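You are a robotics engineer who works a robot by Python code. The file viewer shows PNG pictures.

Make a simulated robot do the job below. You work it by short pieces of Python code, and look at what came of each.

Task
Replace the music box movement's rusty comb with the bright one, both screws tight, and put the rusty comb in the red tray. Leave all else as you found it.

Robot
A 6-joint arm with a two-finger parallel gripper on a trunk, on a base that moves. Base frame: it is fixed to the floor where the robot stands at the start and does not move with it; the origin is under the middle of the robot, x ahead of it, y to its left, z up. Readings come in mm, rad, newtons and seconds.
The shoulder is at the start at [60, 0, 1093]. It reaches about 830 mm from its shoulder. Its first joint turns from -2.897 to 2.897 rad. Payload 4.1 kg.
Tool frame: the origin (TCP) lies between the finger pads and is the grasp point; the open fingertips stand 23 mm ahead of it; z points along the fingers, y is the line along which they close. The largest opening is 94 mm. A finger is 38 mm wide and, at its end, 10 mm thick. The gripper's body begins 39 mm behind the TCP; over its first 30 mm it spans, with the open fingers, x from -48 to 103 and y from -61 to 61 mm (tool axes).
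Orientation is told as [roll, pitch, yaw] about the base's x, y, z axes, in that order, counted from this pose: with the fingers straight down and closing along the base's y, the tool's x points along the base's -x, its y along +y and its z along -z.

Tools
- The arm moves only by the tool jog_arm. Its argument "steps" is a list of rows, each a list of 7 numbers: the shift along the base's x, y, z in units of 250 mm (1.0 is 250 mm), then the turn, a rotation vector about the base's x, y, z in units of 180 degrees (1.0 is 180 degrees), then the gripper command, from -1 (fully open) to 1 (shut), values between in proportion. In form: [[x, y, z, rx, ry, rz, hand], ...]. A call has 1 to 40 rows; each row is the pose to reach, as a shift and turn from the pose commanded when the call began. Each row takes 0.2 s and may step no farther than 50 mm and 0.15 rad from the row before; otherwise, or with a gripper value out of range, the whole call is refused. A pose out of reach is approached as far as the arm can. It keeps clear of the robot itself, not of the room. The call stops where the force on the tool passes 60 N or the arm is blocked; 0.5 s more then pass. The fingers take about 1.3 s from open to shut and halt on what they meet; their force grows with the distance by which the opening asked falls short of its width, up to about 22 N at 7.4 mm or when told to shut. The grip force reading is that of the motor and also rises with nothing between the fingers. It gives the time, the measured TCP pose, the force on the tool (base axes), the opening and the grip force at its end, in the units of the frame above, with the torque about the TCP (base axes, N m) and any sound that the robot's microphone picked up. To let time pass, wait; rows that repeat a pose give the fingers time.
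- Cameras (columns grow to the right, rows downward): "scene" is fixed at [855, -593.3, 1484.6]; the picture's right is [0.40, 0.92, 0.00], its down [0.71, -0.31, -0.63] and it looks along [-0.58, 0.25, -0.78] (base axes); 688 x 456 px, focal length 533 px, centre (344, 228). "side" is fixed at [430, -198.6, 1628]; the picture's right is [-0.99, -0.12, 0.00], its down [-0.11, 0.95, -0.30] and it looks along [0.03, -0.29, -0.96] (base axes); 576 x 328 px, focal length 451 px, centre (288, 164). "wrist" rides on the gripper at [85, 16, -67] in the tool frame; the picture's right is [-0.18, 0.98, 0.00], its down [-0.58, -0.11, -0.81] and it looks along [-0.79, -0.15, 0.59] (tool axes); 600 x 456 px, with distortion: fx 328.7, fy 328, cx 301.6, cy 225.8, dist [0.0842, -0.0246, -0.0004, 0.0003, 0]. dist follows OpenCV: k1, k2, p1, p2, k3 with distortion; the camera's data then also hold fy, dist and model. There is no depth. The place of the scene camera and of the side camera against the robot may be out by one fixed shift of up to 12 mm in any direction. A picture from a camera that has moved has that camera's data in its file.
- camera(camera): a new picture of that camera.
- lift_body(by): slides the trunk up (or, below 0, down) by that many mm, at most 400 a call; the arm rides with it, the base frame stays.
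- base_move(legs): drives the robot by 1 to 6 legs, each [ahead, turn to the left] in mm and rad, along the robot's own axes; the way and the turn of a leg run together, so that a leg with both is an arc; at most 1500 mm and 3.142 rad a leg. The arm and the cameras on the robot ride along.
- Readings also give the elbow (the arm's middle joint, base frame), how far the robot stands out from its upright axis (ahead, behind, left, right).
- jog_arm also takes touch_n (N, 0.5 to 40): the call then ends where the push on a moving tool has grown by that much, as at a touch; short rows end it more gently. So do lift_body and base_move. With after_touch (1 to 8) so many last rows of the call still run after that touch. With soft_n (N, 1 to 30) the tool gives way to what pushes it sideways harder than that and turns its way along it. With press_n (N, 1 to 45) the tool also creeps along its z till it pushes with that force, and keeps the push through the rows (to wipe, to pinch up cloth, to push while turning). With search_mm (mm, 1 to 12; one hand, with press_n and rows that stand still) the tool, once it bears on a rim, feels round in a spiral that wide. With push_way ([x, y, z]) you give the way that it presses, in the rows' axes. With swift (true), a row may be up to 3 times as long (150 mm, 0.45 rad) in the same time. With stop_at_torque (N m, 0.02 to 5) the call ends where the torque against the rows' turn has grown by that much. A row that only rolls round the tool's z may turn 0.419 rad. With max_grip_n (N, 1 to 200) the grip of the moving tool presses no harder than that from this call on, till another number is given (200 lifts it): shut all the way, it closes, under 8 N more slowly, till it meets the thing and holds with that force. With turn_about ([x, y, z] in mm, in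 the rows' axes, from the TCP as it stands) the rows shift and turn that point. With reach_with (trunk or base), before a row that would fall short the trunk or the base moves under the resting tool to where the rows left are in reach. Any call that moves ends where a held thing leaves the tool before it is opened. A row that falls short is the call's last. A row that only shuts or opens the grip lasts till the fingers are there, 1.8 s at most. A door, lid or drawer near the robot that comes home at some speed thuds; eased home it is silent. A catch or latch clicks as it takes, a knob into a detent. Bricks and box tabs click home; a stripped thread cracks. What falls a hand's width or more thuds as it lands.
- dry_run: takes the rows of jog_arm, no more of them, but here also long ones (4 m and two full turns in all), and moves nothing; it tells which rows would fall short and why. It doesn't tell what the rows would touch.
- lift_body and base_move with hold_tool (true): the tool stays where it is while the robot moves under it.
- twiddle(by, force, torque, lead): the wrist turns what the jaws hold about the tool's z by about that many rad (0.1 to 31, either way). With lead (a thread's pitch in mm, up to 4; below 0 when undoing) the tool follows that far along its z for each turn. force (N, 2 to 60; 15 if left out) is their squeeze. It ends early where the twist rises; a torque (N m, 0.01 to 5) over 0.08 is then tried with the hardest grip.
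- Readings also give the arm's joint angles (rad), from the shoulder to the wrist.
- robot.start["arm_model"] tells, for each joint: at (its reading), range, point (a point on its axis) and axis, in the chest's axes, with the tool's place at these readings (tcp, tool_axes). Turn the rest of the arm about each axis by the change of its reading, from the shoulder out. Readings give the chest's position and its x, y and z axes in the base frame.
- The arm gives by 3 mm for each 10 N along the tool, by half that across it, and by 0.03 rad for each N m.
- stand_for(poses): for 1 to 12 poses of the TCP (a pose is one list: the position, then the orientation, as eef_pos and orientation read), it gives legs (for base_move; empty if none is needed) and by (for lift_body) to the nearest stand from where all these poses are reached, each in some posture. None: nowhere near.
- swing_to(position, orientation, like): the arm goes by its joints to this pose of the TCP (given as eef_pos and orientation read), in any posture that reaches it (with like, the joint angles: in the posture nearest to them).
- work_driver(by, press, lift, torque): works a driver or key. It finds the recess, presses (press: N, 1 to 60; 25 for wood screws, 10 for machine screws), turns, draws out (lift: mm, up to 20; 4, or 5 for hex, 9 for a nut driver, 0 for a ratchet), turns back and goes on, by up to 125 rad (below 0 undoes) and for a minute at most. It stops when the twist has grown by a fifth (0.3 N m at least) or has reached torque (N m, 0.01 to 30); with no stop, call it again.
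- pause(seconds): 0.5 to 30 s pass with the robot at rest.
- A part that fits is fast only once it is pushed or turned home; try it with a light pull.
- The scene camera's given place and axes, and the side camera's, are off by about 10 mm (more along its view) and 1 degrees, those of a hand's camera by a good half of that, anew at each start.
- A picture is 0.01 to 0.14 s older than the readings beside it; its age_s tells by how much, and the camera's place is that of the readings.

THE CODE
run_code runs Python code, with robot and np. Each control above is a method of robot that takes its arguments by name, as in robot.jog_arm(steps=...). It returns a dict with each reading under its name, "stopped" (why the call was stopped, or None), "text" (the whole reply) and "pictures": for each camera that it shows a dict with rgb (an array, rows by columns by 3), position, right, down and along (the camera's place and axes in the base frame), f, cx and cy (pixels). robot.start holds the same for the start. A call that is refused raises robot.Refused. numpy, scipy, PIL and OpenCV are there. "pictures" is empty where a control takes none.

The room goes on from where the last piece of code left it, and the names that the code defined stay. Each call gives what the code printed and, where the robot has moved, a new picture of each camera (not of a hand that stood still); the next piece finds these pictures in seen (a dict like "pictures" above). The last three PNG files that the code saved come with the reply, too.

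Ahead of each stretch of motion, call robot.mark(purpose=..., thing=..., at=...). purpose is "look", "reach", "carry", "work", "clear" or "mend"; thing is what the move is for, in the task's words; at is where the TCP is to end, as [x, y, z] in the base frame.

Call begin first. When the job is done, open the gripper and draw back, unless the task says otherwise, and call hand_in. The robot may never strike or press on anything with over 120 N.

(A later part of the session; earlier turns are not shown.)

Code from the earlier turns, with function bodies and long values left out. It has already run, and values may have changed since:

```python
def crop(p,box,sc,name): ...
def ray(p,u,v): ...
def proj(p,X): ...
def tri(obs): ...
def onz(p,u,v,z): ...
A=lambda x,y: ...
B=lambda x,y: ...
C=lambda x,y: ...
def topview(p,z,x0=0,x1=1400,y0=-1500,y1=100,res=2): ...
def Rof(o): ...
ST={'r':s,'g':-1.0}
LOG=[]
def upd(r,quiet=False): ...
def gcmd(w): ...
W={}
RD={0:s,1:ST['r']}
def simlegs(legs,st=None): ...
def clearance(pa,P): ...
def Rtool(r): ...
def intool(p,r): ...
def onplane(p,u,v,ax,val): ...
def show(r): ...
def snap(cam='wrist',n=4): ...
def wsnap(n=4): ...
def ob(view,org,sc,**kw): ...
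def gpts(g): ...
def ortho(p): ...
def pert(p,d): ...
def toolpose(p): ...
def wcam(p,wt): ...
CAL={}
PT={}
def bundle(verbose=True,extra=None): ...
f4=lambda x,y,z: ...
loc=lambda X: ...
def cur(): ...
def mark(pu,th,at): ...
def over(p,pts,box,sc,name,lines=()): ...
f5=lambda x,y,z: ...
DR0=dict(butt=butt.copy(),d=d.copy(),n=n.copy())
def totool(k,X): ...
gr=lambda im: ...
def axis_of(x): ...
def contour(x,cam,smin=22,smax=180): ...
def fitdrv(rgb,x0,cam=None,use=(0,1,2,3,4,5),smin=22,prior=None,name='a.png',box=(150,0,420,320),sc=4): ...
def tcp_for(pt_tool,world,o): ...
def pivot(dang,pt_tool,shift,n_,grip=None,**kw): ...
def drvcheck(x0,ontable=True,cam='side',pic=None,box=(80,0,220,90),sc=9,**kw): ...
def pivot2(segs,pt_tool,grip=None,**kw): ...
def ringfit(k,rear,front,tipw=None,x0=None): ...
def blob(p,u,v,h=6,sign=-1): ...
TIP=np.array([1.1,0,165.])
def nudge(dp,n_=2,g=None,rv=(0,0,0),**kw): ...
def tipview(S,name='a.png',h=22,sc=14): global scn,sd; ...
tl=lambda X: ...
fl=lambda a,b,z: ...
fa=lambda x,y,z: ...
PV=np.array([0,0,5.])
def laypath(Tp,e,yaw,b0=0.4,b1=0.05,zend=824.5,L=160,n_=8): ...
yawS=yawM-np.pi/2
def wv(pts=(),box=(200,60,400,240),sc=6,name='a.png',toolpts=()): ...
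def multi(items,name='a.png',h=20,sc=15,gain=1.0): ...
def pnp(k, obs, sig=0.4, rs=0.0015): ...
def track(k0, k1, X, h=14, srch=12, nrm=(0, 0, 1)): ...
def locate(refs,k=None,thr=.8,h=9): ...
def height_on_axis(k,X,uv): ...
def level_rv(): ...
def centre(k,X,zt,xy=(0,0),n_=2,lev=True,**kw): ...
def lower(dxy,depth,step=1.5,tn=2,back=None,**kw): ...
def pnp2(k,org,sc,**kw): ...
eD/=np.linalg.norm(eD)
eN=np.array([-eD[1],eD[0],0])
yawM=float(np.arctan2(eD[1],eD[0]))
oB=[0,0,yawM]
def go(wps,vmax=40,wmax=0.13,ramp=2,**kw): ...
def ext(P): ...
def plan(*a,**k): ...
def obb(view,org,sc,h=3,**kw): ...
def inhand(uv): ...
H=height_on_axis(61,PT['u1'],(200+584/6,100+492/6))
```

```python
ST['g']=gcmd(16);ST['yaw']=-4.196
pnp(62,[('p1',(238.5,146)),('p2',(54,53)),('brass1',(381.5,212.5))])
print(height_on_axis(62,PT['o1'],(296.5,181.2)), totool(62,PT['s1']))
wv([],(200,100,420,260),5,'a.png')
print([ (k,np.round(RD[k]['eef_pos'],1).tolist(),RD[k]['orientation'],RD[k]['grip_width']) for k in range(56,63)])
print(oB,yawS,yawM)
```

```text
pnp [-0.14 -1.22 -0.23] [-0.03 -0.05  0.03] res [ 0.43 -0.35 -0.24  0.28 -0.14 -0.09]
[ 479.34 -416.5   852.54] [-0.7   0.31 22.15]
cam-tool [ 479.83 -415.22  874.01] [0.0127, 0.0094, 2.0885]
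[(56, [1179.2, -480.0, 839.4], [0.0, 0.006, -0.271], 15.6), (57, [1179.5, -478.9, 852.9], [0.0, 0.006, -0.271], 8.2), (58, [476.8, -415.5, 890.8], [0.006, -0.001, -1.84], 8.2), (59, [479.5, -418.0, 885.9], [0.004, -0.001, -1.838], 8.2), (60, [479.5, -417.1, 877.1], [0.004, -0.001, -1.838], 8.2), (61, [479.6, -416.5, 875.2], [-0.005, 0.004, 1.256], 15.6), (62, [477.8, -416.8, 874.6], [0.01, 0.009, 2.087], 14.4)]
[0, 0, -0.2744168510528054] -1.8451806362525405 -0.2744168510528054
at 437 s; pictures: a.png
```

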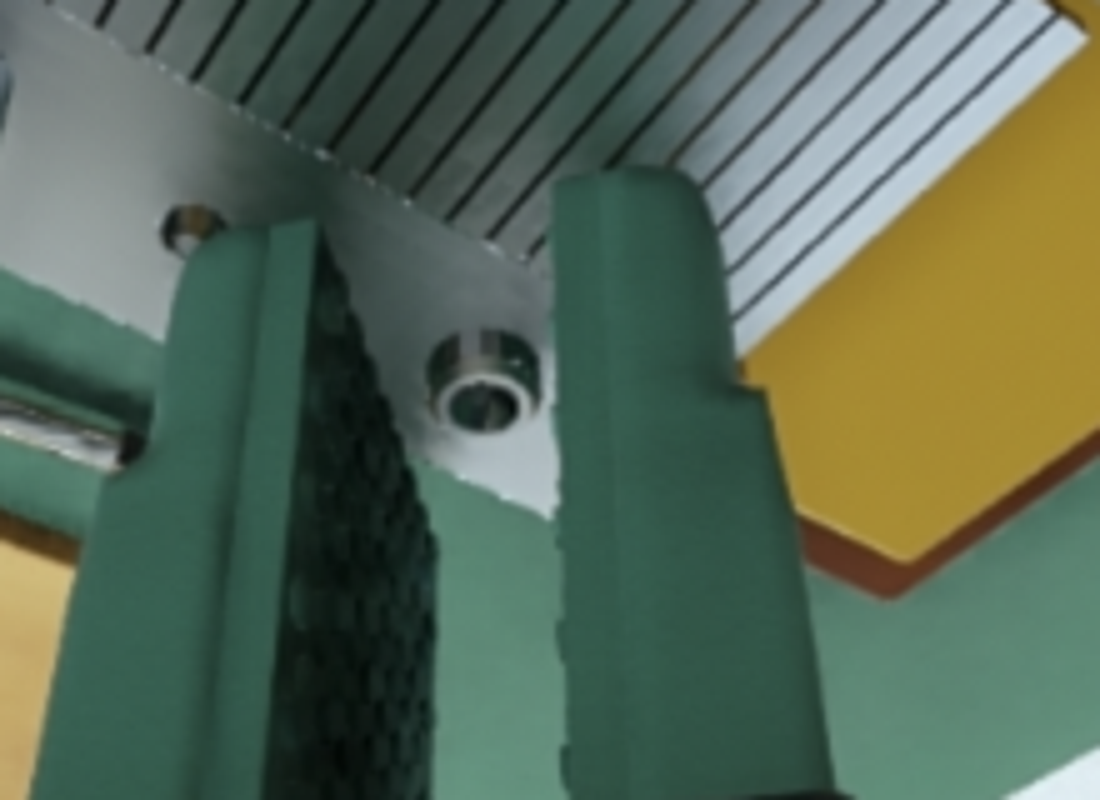

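```python
p,o=cur()
tgt=PT['b1']+[0,0,42]
mark('reach','second screw',PT['b1']+[0,0,27])
g=gcmd(16)
r=go([(p+[0,0,50],o,g),(np.array([850,-490,940]),[0,0,-2.3],g),(PT['b1']+[-15,0,105],[0,0,-0.4],g),(tgt,oB,g)],vmax=40,wmax=0.135,ramp=2)
wsnap()
k=locate([(29,'bc1'),(29,'bc2'),(29,'bc3'),(29,'bc4')])
wv([PT[n] for n in('b1','b2','bc1','bc2','bc3','bc4')],(150,20,450,220),4,'a.png')
```

```text
t 444.2 pos [1188.8, -507.2, 853.5] ori [0.003, 0.004, -0.267] F [0.4, 0.1, -1.0] M [0.01, 0.02, 0.01] w 14.4 gf 0.0 stop None
   q [-1.037, 0.801, 0.0, 1.737, 0.0, 0.607, -0.546] base [883.8, -110.6, -1.85] trunk [-523.0, 67.0]
   >> joints allow a turn about the tool's z of: [3.491, -2.443]
W 63
bc1 [282.43 172.25] 0.44; bc2 [239.09 143.84] 0.88; bc3 [361.5   38.54] 0.99; bc4 [410.34 105.29] 0.99; pnp [-0.8  -0.98  0.34] [ 0.   -0.   -0.04] res [-0.1  -0.16  0.12 -0.11 -0.1   0.28]
cam-tool [1189.75 -506.22  851.98] [0.0045, 0.0019, -0.2651]
at 444 s; pictures: scene, wrist, side, a.png
```

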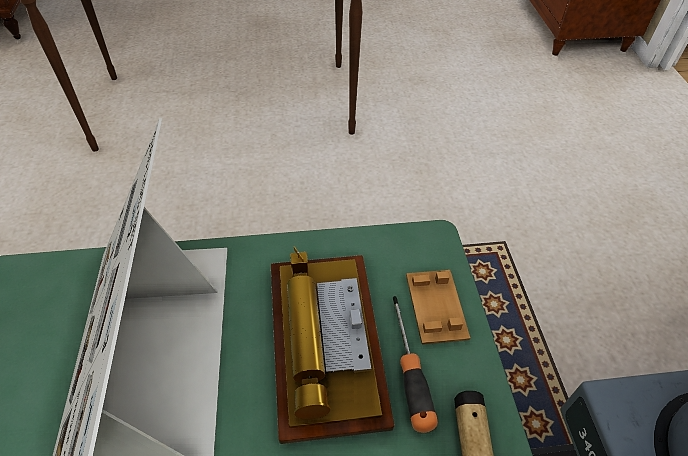

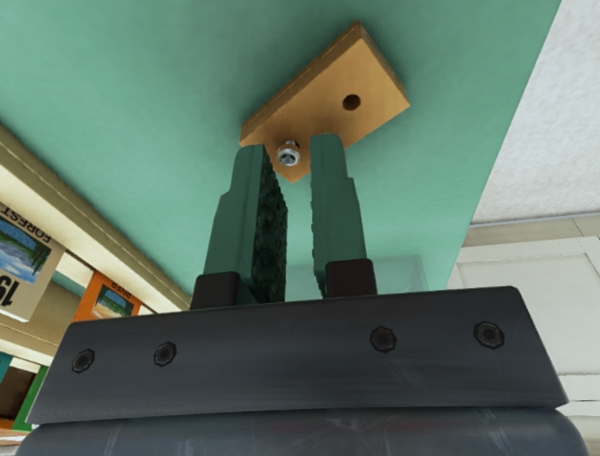

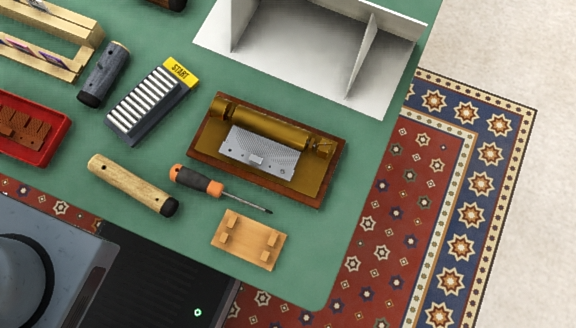

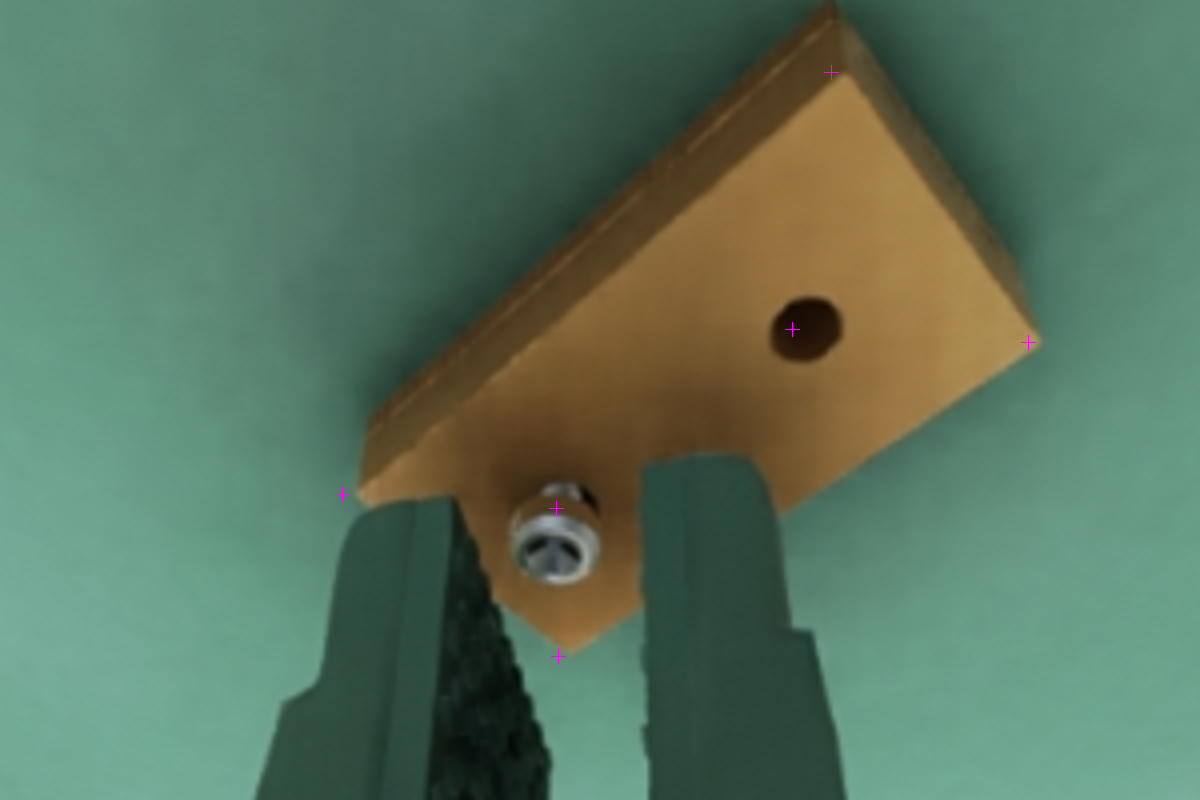

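```python
H=onz(CAL[63],150+555/4,20+555/4,PT['b1'][2]+7.8);print(H,H-PT['b1'],totool(63,H))
r=centre(63,H,19.2,n_=3)
wsnap()
k=locate([(29,'bc2'),(29,'bc3'),(29,'bc4'),(63,'b2')])
print(totool(k,H))
multi([(W[56],297,187),(W[64],297,187)],'a.png',h=30,sc=10)
```

```text
[1186.55 -509.3   820.25] [-1.11 -0.86  7.8 ] [ 1.69 -2.74 32.06]
dp [ -2.39  -2.06 -12.87] rv [-0.0044, -0.0019, -0.0]
t 445.0 pos [1187.9, -510.5, 840.3] ori [0.002, -0.005, -0.267] F [1.0, -1.2, -0.6] M [-0.02, 0.01, -0.01] w 14.4 gf 0.0 stop None
   q [-1.026, 0.829, 0.0, 1.731, 0.007, 0.576, -0.562] base [883.8, -110.6, -1.85] trunk [-523.0, 67.0]
   >> joints allow a turn about the tool's z of: [3.491, -2.443]
W 64
bc2 [261.36 156.75] 0.6; bc3 [377.83  59.7 ] 0.99; bc4 [426.2  125.61] 0.99; b2 [364.82 123.22] 0.99; pnp [ 0.21  1.37 -0.13] [ 0.02 -0.    0.  ] res [ 0.09  0.06  0.03  0.08 -0.08 -0.16]
[ 0.13  0.78 21.31]
[(267, 157), (267, 157)]
at 445 s; pictures: scene, wrist, side, a.png
```

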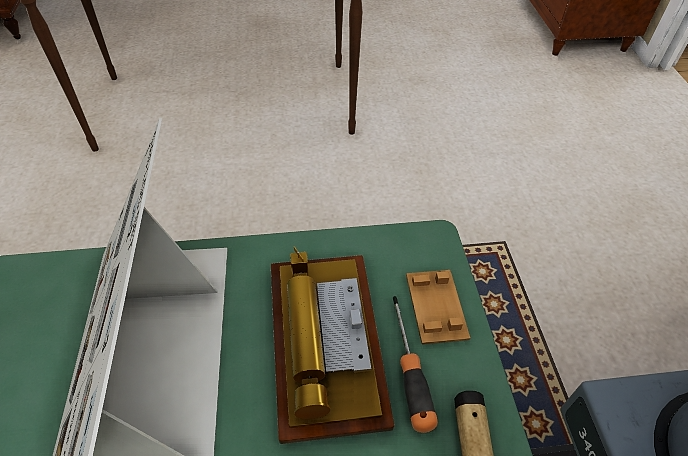

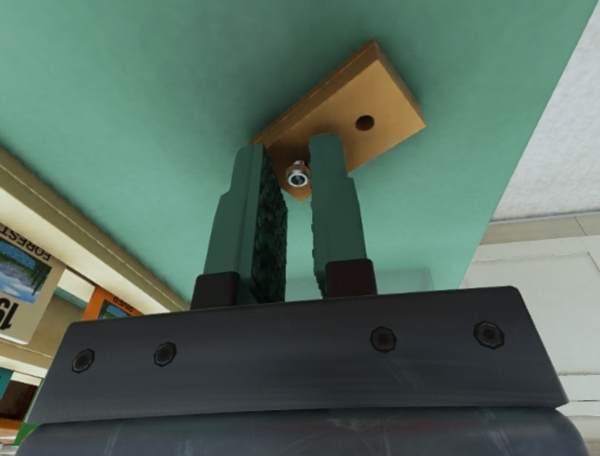

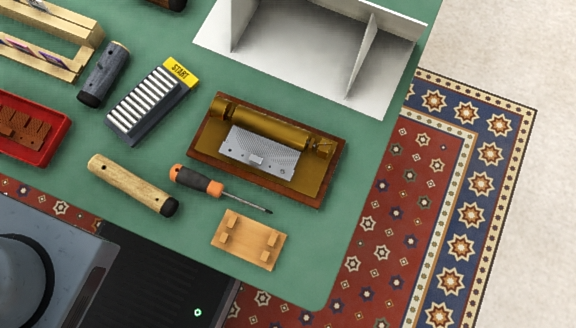

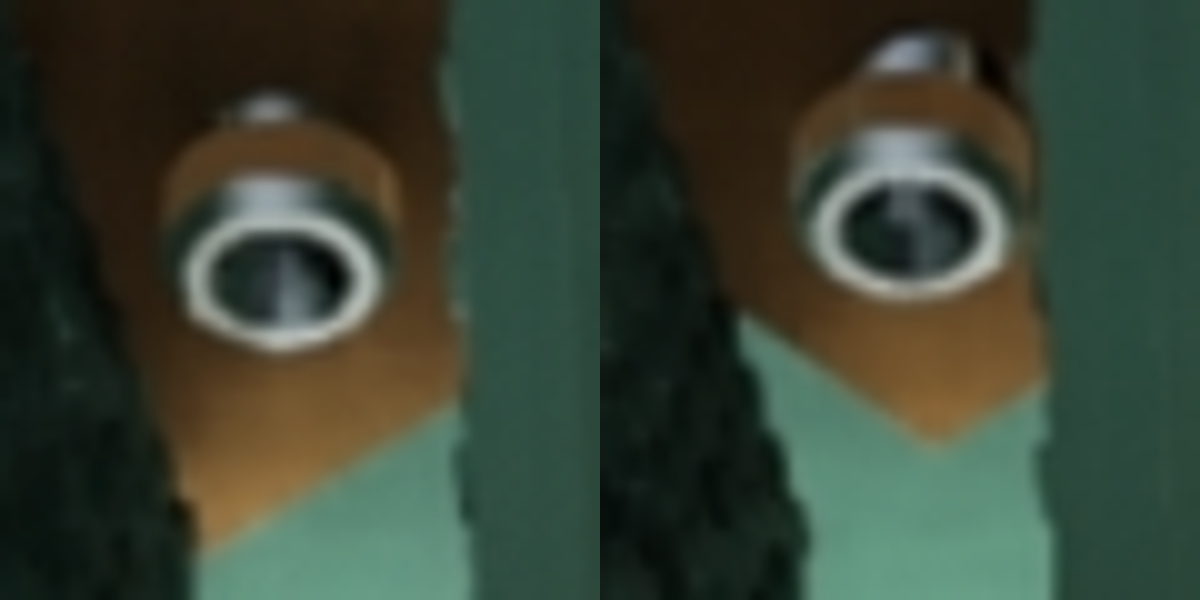

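```python
R,t=toolpose(W[64]);print(onplane(CAL['wt'],295.2,184.8,0,0.0))
r=nudge(R@np.array([0.1,0.6,1.5]),1)
r=nudge([0,0,0],1,g=1.0,max_grip_n=15)
wsnap()
mark('carry','second screw',PT['o2']+[0,0,28])
assert 6.5<r['grip_width']<10
r=nudge([0,0,14],3)
wsnap()
multi([(W[57],297,182),(W[65],297,182),(W[66],297,182)],'a.png',h=25,sc=10)
```

```text
[ 0.   -0.35 18.98]
t 445.6 pos [1186.4, -509.8, 838.9] ori [0.002, -0.005, -0.267] F [0.4, 0.2, 0.3] M [0.02, -0.03, -0.03] w 14.4 gf 0.0 stop None
   q [-1.028, 0.831, 0.0, 1.737, 0.007, 0.571, -0.56] base [883.7, -110.6, -1.85] trunk [-523.0, 67.0]
   >> joints allow a turn about the tool's z of: [3.491, -2.443]
t 446.8 pos [1186.8, -509.8, 839.0] ori [0.0, -0.005, -0.267] F [-0.7, 1.2, 0.0] M [0.02, 0.01, 0.03] w 8.3 gf 15.5 stop None
   q [-1.028, 0.831, 0.0, 1.735, 0.007, 0.571, -0.56] base [883.7, -110.6, -1.85] trunk [-523.0, 67.0]
   >> mean force: [0.03, 0.23, -0.1] | joints allow a turn about the tool's z of: [3.491, -2.443]
W 65
t 447.7 pos [1186.4, -509.4, 854.4] ori [0.0, -0.005, -0.267] F [0.0, -0.8, 0.8] M [-0.04, -0.01, 0.0] w 8.2 gf 14.8 stop None
   q [-1.03, 0.796, 0.0, 1.744, 0.005, 0.597, -0.559] base [883.8, -110.6, -1.85] trunk [-523.0, 67.0]
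   >> joints allow a turn about the tool's z of: [3.491, -2.443]
W 66
[(272, 157), (272, 157), (272, 157)]
at 448 s; pictures: scene, wrist, side, a.png
```

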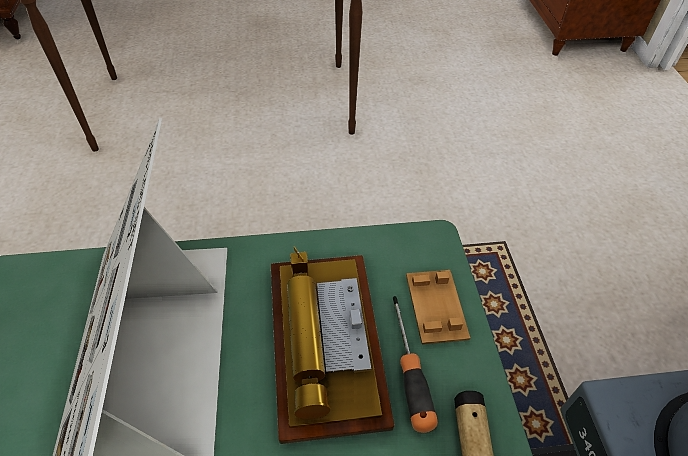

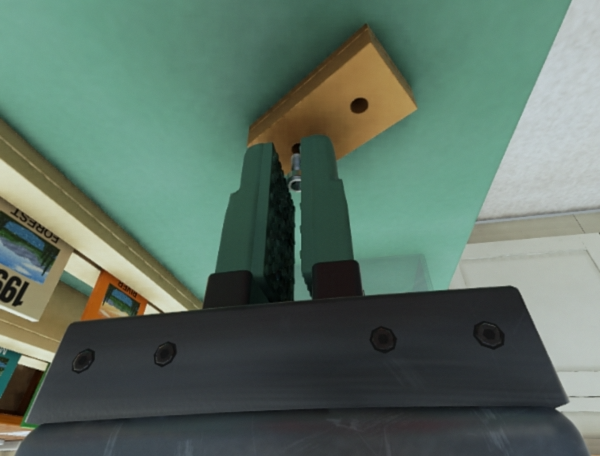

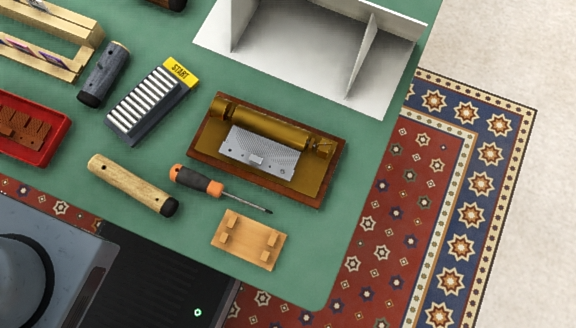

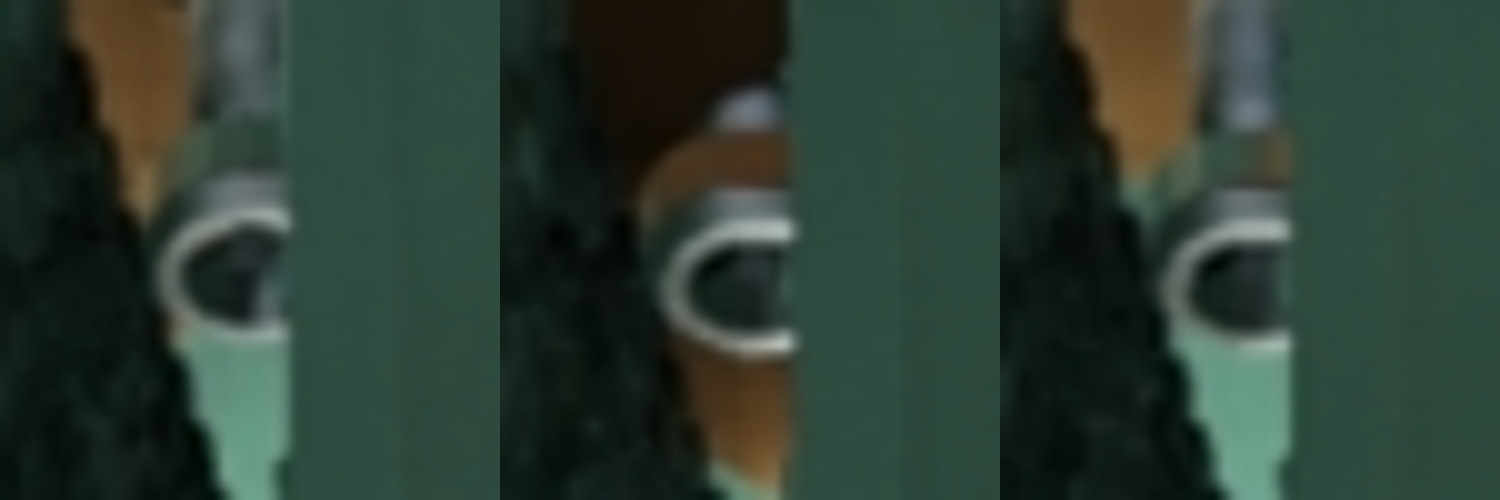

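```python
p,o=cur()
oS=[0,0,yawS]
r=go([(p+[-10,0,60],o,None),(np.array([880,-490,935]),[0,0,-1.1],None),(PT['o2']+[10,0,80],oS,None),(PT['o2']+[0,0,42],oS,None)],vmax=38,wmax=0.13,ramp=2.5)
wsnap()
k=locate([(58,'p1'),(58,'p2'),(23,'brass3'),(58,'brass1'),(58,'rc1'),(58,'rc2')])
wv([PT[n] for n in('p1','p2','o2','rc1','rc2','brass3')],(150,60,450,260),4,'a.png')
```

```text
t 452.4 pos [578.3, -447.1, 891.0] ori [0.0, 0.006, -1.848] F [-0.5, 0.2, 0.1] M [0.02, 0.01, 0.0] w 8.2 gf 15.8 stop None
   q [0.517, 0.567, 0.0, 2.039, -0.005, 0.538, -0.513] base [883.8, -110.6, -1.85] trunk [-523.0, 67.0]
   >> joints allow a turn about the tool's z of: [3.491, -2.443]
W 67
p1 [120.41 168.56] 0.86; p2 [236.64 151.82] 0.73; brass3 [467.12  37.57] 0.98; rc1 [ 11.78 162.57] 0.93; rc2 [322.89 101.65] 1.0; pnp [ 2.14 -1.68  1.75] [ 0.25  0.24 -0.27] res [-1.34 -1.8  -5.34 -5.58 -0.66 -1.67  7.42  8.75]
cam-tool [ 578.86 -445.87  890.13] [0.0014, 0.0055, -1.8487]
at 452 s; pictures: scene, wrist, side, a.png
```

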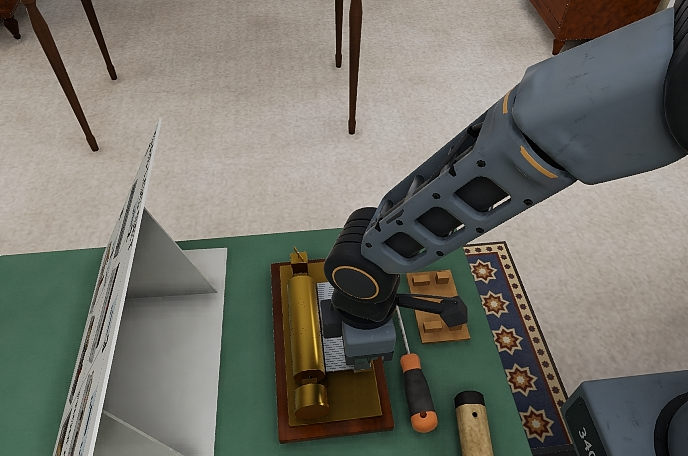

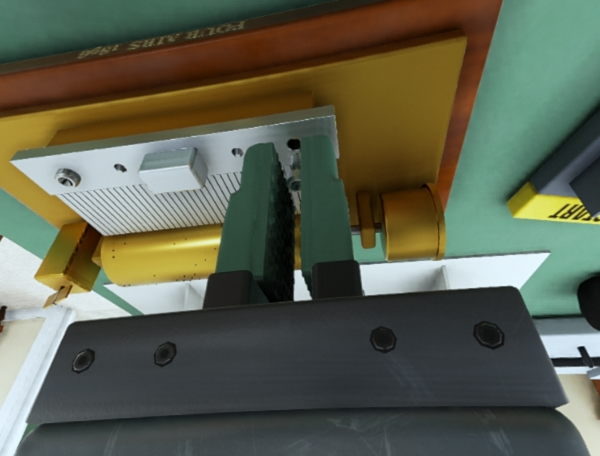

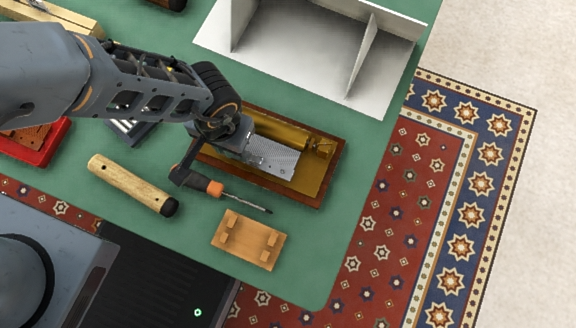

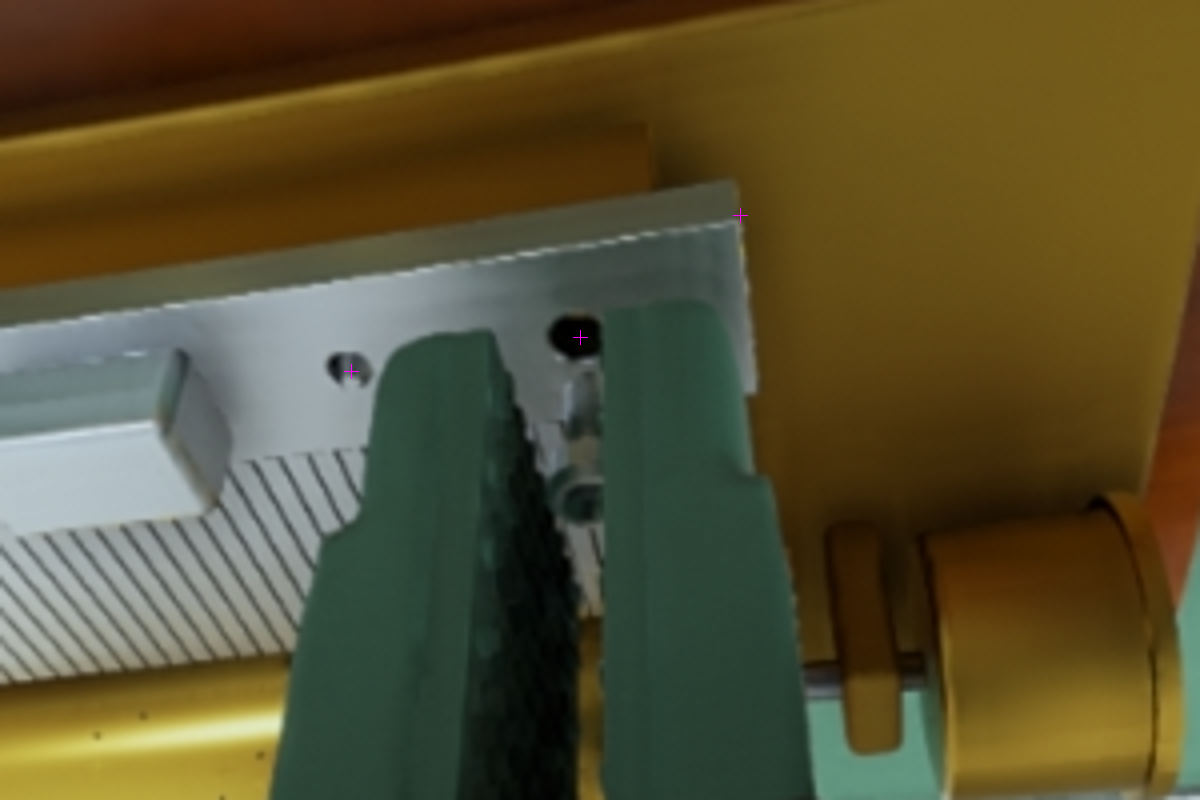

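```python
pnp(67,[('p1',(120.41,168.56)),('p2',(150+349.5/4,60+369.5/4)),('brass3',(467.12,37.57)),('rc1',(11.78,162.57)),('o2',(150+579/4,60+337/4))])
print(totool(67,PT['o2']))
for k in (58,59,60): print(k,totool(k,PT['o1']))
multi([(W[58],297,160),(W[59],297,160),(W[67],297,160)],'a.png',h=32,sc=8,gain=1.3)
multi([(W[57],297,165),(W[66],297,165),(W[67],297,165)],'b.png',h=32,sc=8,gain=1.3)
print(proj(CAL['wt'],np.array([[0,0,19.],[0,0,23],[0,0,35],[0,0,42]])))
```

```text
pnp [0.13 0.17 0.05] [0.08 0.17 0.25] res [ 0.57  0.48  0.15  0.35 -0.51 -0.98 -0.24  0.14  0.1   0.17]
[ 0.81 -0.52 41.23]
58 [-0.67  1.71 42.36]
59 [ 0.97  0.56 38.46]
60 [ 0.11 -0.01 27.56]
[(265, 128), (265, 128), (265, 128)]
[(265, 133), (265, 133), (265, 133)]
[[296.1  184.64]
 [296.17 177.08]
 [296.37 155.92]
 [296.47 144.53]]
at 452 s; pictures: a.png, b.png
```

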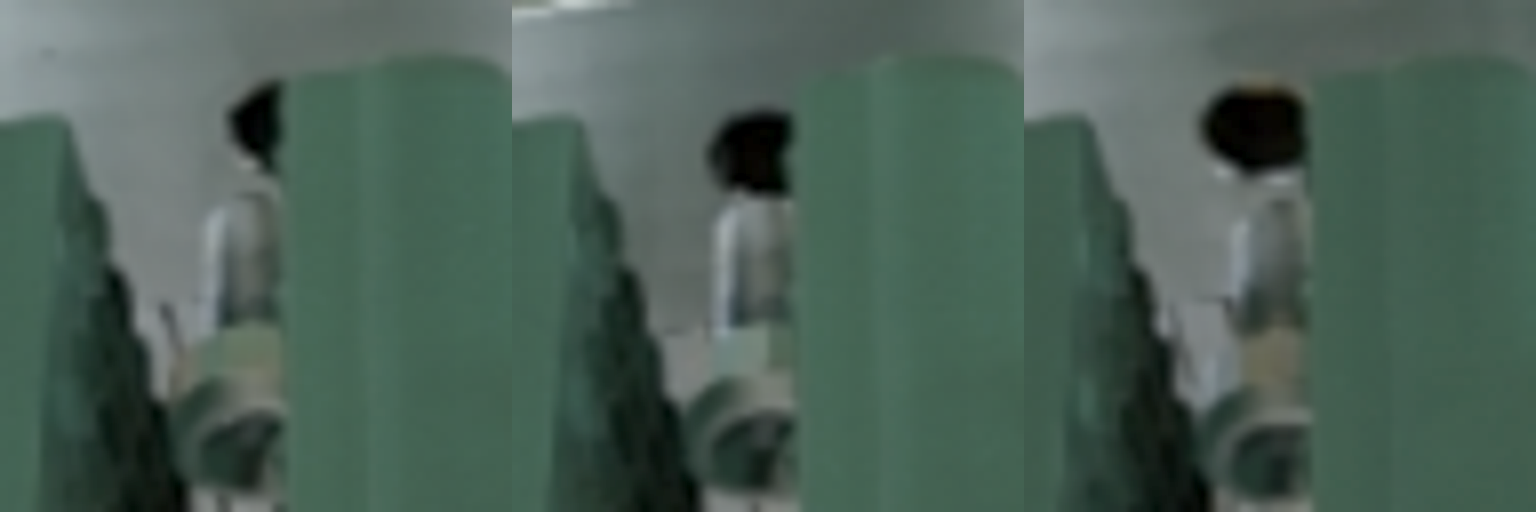

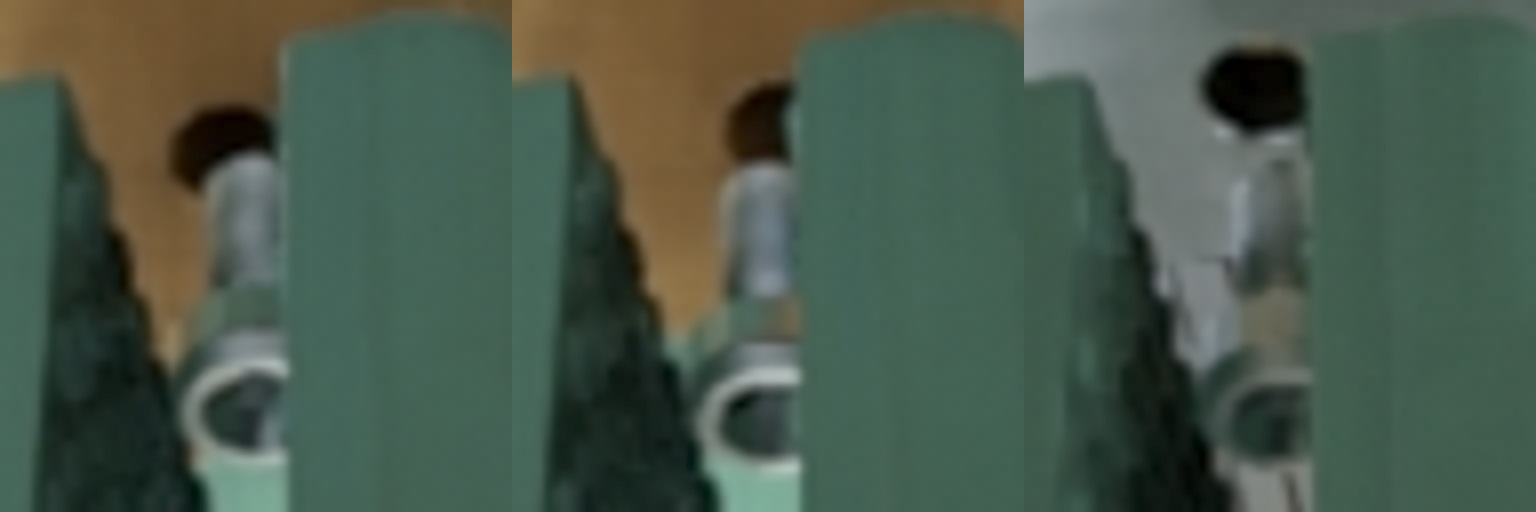

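```python
R,t=toolpose(W[67]);dxy=R@np.array([0.8,-0.9,0]);dxy[2]=0
r=lower(dxy*.7,16,step=1.2,tn=3)
wsnap()
k=locate([(67,'p1'),(67,'p2'),(67,'brass3'),(67,'rc1')])
print(totool(k,PT['o2']))
multi([(W[60],297,172),(W[68],297,172)],'a.png',h=32,sc=10,gain=1.3)
```

```text
t 455.7 pos [578.3, -444.2, 875.9] ori [0.0, 0.004, -1.848] F [-0.6, -1.2, -0.6] M [-0.01, 0.01, 0.01] w 7.9 gf 14.7 stop stopped in row 14: the force on the tool changed by as much as was asked; the commanded pose now lies on the row's line, as far along as the tool got
   q [0.52, 0.606, 0.0, 2.035, -0.007, 0.503, -0.515] base [883.7, -110.6, -1.85] trunk [-523.0, 67.0]
   >> joints allow a turn about the tool's z of: [3.491, -2.443] | stopped in row 14: the force on the tool changed by as much as was asked; the commanded pose now lies on the row's line, as far along as the tool got
W 68
p1 [114.56 195.57] 0.98; p2 [236.59 178.47] 0.75; brass3 [480.49  56.36] 0.98; pnp [-0.22 -1.12  0.38] [-0.05 -0.08 -0.12] res [-0.15 -0.46  0.15  0.42]
[-0.1   0.57 26.99]
[(265, 140), (265, 140)]
at 456 s; pictures: scene, wrist, side, a.png
```

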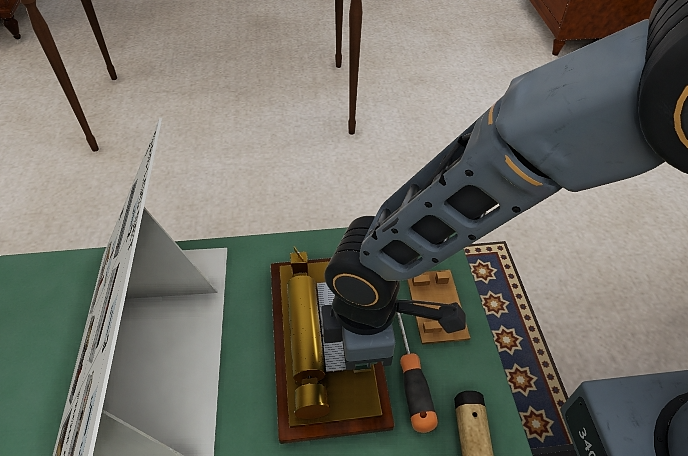

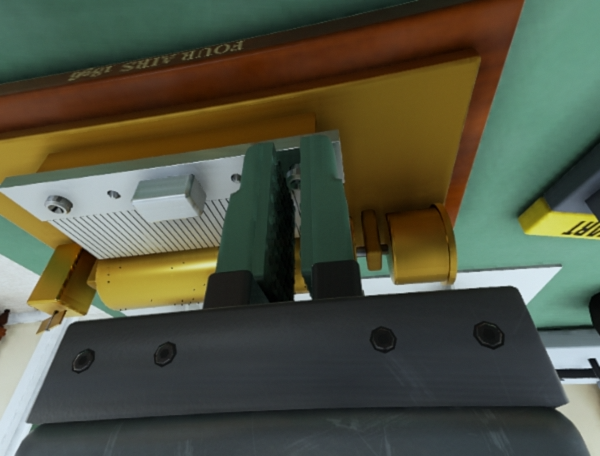

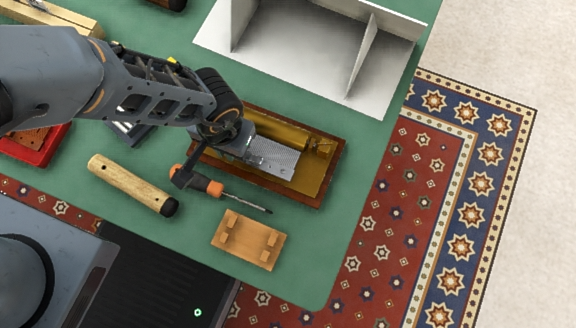

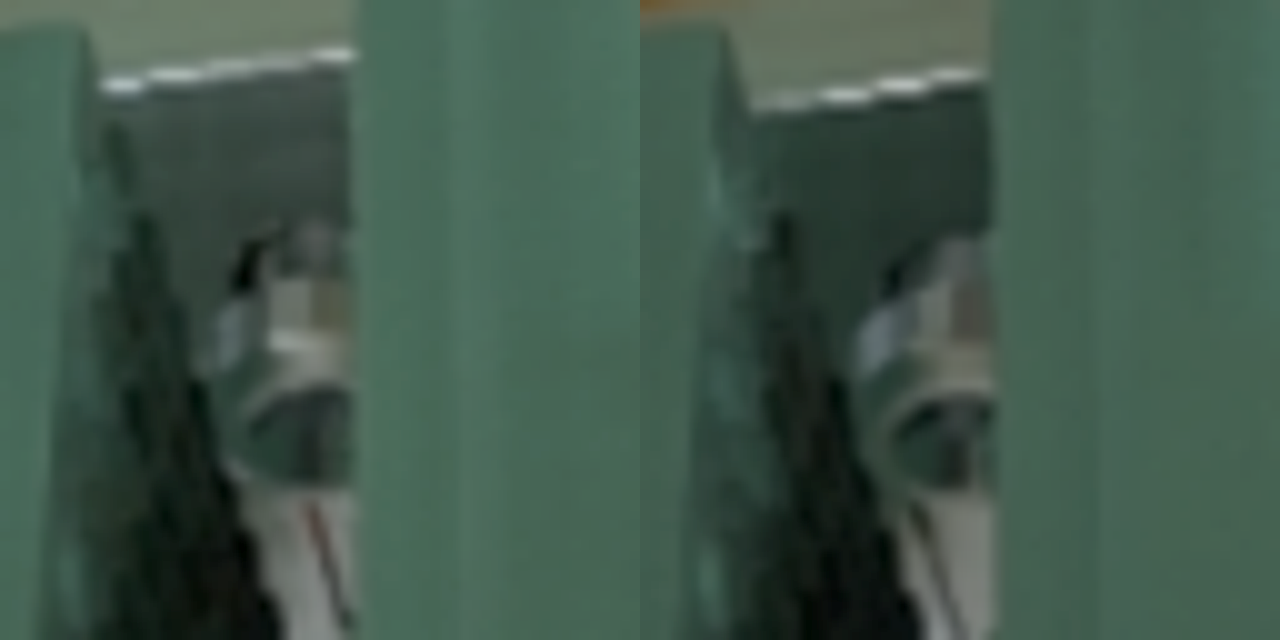

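```python
mark('work','second screw',PT['o2']+[0,0,24])
r=nudge([0,0,-0.6],1,max_grip_n=200)
r=upd(robot.twiddle(by=27,force=15,lead=0.8));print(r['text'])
wsnap()
wv([PT[n] for n in('p1','p2','o2','rc1','rc2','brass3')],(150,60,450,260),4,'a.png')
```

```text
t 456.0 pos [578.3, -444.3, 875.9] ori [0.0, 0.006, -1.848] F [0.3, -0.5, -0.2] M [-0.01, -0.01, 0.03] w 7.9 gf 15.2 stop None
   q [0.52, 0.606, 0.0, 2.035, -0.007, 0.503, -0.515] base [883.7, -110.6, -1.85] trunk [-523.0, 67.0]
   >> joints allow a turn about the tool's z of: [3.491, -2.443]
t 512.0 pos [577.6, -444.5, 874.7] ori [-0.01, -0.002, 2.543] F [1.0, 0.1, -0.2] M [-0.03, -0.01, 0.01] w 15.6 gf 0.0 stop None
   q [0.518, 0.616, 0.0, 2.028, -0.007, 0.508, 1.377] base [883.7, -110.6, -1.85] trunk [-523.0, 67.0]
   >> mean force: [-0.42, -0.03, 0.15] | fingers rolled: 27.0 | strokes: 10
time_s: 512.0
eef_pos: [577.6, -444.5, 874.7]
orientation: [-0.01, -0.002, 2.543]
ft_force: [1.0, 0.1, -0.2]
mean force: [-0.42, -0.03, 0.15]
moment: [-0.03, -0.01, 0.01]
grip_width: 15.6
finger_force: 0.0
joint angles: [0.518, 0.616, 0.0, 2.028, -0.007, 0.508, 1.377]
elbow: [718.8, -312.3, 1325.9]
trunk travel left (down, up): [-523.0, 67.0]
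robot x, y, heading: [883.7, -110.6, -1.85]
stands out: [476.0, 262.0, 268.0, 268.0]
chest position: [883.6, -108.1, 1094.7]
chest axes: [[-0.2757, -0.9613, 0.0], [0.9613, -0.2757, 0.0], [0.0, 0.0, 1.0]]
fingers rolled: 27.0
strokes: 10
W 69
cam-tool [ 579.53 -443.68  873.88] [-0.01, -0.0011, 2.5449]
at 512 s; pictures: scene, wrist, side, a.png
```

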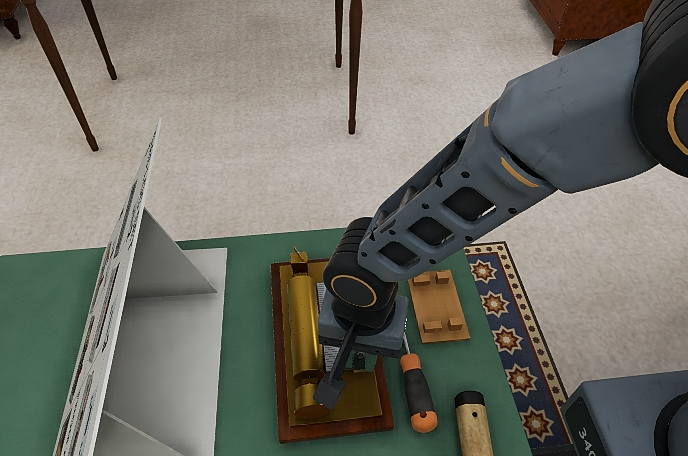

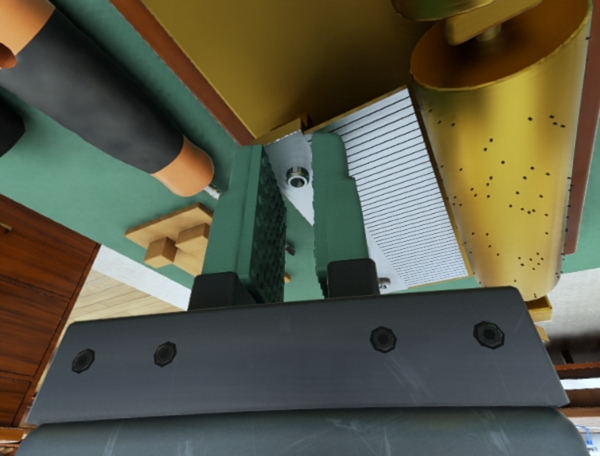

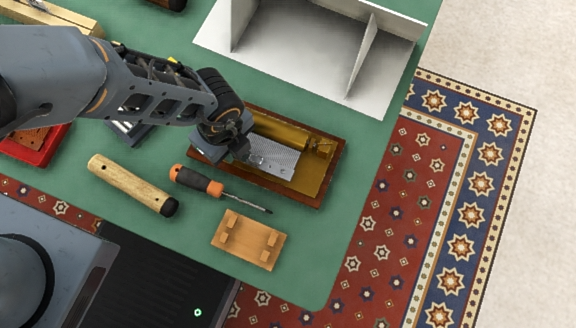

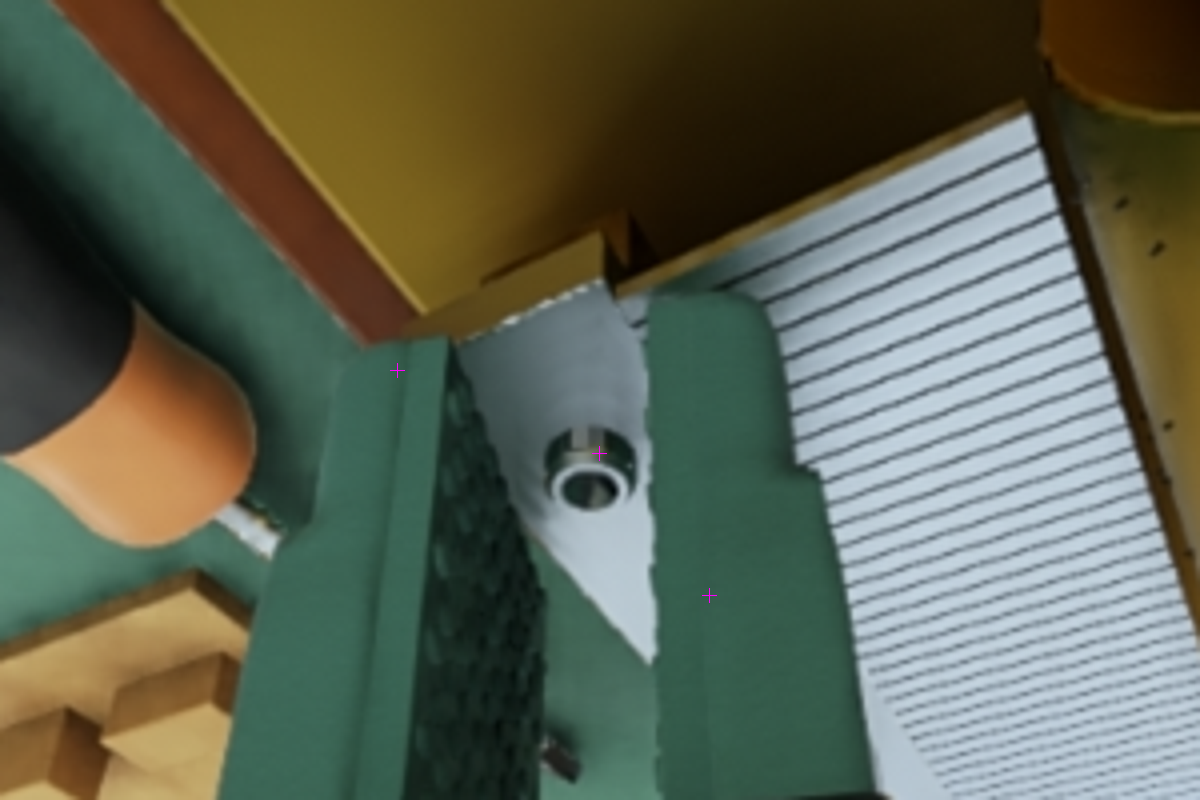

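```python
ST['g']=gcmd(16);ST['yaw']=2.543-2*np.pi
for l in LOG:
    if l['time_s']<130: print(l['time_s'],l['eef_pos'],l['orientation'],l['ft_force'],l['grip_width'],l['finger_force'],l['joint angles'],(l['stopped'] or '')[:30])
print(robot.start['arm_model'])
print(DR0,eD,eN,PV,TIP)
```

```text
3.0 [401.5, -359.1, 1200.7] [0.003, -0.199, 0.004] [-1.1, -0.9, -0.3] 94.1 0.1 [0.85, 0.349, 0.0, 1.342, 0.15, 1.328, -0.88] 
10.6 [776.2, -502.5, 1201.4] [0.001, -0.197, -1.012] [-0.6, -0.7, 0.3] 94.1 0.0 [0.866, 0.349, 0.0, 1.346, 0.157, 1.328, -0.89] 
18.2 [772.2, -505.5, 1199.6] [0.004, -0.194, -1.012] [-1.1, 1.0, -0.4] 94.1 0.0 [0.065, -0.138, 0.0, 1.923, 0.162, 1.241, -0.948] 
23.8 [1040.0, -772.4, 1010.4] [-0.007, 0.695, 2.819] [0.1, -0.1, -0.2] 94.1 0.0 [-0.394, 0.866, 0.0, 1.185, 0.808, 0.941, 1.562] 
25.7 [1020.9, -764.8, 877.9] [0.001, 0.263, 2.812] [0.0, 0.6, 0.0] 45.8 0.0 [-0.468, 1.094, 0.0, 1.065, 0.298, 0.873, 1.909] 
29.1 [1020.2, -760.8, 831.3] [0.0, 0.264, 2.793] [-0.1, 0.4, -0.5] 45.8 0.0 [-0.468, 1.18, 0.0, 1.058, 0.319, 0.792, 1.894] 
30.9 [1021.2, -760.4, 826.1] [0.001, 0.132, 2.795] [0.6, -0.3, -0.2] 32.3 21.9 [-0.499, 1.225, 0.0, 0.963, 0.145, 0.887, 2.051] 
33.0 [1020.6, -761.9, 935.0] [0.002, 0.137, 2.794] [-0.3, -0.6, -0.7] 32.3 22.3 [-0.499, 1.014, 0.0, 1.025, 0.134, 1.031, 2.073] 
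36.6 [797.3, -695.3, 998.3] [-0.035, -1.439, 2.83] [-0.6, 0.2, 2.4] 32.3 22.2 [-0.44, 1.162, 0.0, 1.025, -1.15, 1.894, 2.285] 
37.1 [797.4, -695.1, 998.3] [-0.024, -1.437, 2.819] [0.7, 0.0, 3.8] 32.3 21.9 [-0.44, 1.161, 0.0, 1.028, -1.15, 1.892, 2.288] 
39.2 [790.6, -692.3, 1000.5] [0.005, -0.74, 2.795] [0.6, 0.3, -0.7] 32.3 8.7 [-0.344, 0.857, 0.0, 1.25, -0.675, 1.421, 2.22] 
42.0 [791.6, -692.0, 974.2] [0.001, -0.41, 2.798] [-0.1, 0.4, 6.3] 32.5 6.4 [-0.265, 0.791, 0.0, 1.353, -0.422, 1.171, 2.101] 
43.8 [790.6, -692.6, 965.9] [-0.004, -0.161, 2.798] [0.7, 1.7, 9.1] 31.9 3.8 [-0.19, 0.752, 0.0, 1.412, -0.18, 1.03, 1.92] 
45.1 [799.3, -691.9, 965.5] [0.004, 0.001, 2.801] [0.1, 1.4, 8.7] 31.8 4.1 [-0.152, 0.724, 0.0, 1.457, 0.002, 0.956, 1.785] 
49.4 [582.1, -444.3, 1028.6] [0.002, 0.001, 2.801] [1.2, -0.6, -0.2] 31.6 21.4 [0.518, 0.253, 0.0, 1.995, 0.003, 0.892, 1.114] 
50.3 [576.6, -443.6, 1023.0] [0.004, 0.001, 2.801] [-0.8, 0.4, -0.7] 31.6 21.2 [0.529, 0.269, 0.0, 1.991, 0.003, 0.878, 1.103] 
101.4 [577.6, -444.7, 1018.7] [0.005, -0.015, -0.54] [0.1, 0.6, -0.5] 31.6 21.7 [0.529, 0.283, 0.0, 1.99, 0.017, 0.878, -1.85] 
107.1 [481.1, -415.9, 1022.9] [0.0, -0.002, 2.805] [1.1, 0.6, 0.1] 31.6 21.1 [0.717, 0.429, 0.0, 1.758, -0.002, 0.955, 0.915] 
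108.1 [476.1, -416.0, 1022.3] [0.002, -0.002, 2.805] [0.0, 0.8, -0.2] 31.6 21.6 [0.721, 0.442, 0.0, 1.738, -0.002, 0.96, 0.909] 
{'at': [1.24826, 0.27402, 0.0, 1.84429, -0.00768, 1.02503, -1.24425], 'range': [[-2.86234, 2.86234], [-1.46608, 2.05949], [0.0, 0.0], [0.03491, 2.56563], [-2.86234, 2.86234], [-2.00713, 2.00713], [-3.00197, 3.00197]], 'point': [[67.2, 0.0, -162.8], [68.4, 0.0, -1.9], [77.2, -24.0, 88.2], [108.5, -113.1, 288.5], [143.5, -218.3, 263.0], [204.6, -403.8, 143.3], [203.6, -403.8, 73.4]], 'axis': [[-0.0077, 0.0, -1.0], [0.9484, 0.317, -0.0073], [0.0, 0.0, 0.0], [0.9484, 0.317, -0.0073], [0.2667, -0.8098, -0.5226], [0.9471, 0.3208, -0.0138], [-0.0145, -0.0004, -0.9999]], 'slides': [False, False, False, False, False, False, False], 'tcp': [202.0, -403.9, -33.6], 'tool_axes': [[-0.9999, 0.0001, 0.0145], [0.0001, 1.0, -0.0004], [-0.0145, -0.0004, -0.9999]]}
{'butt': array([1010.56, -757.16,  812.91]), 'd': array([ 0.94, -0.34,  0.  ]), 'n': array([0.34, 0.94, 0.  ])} [ 0.96 -0.27  0.  ] [0.27 0.96 0.  ] [0. 0. 5.] [  1.1   0.  165. ]
at 512 s; pictures: none, as the robot has not moved
```

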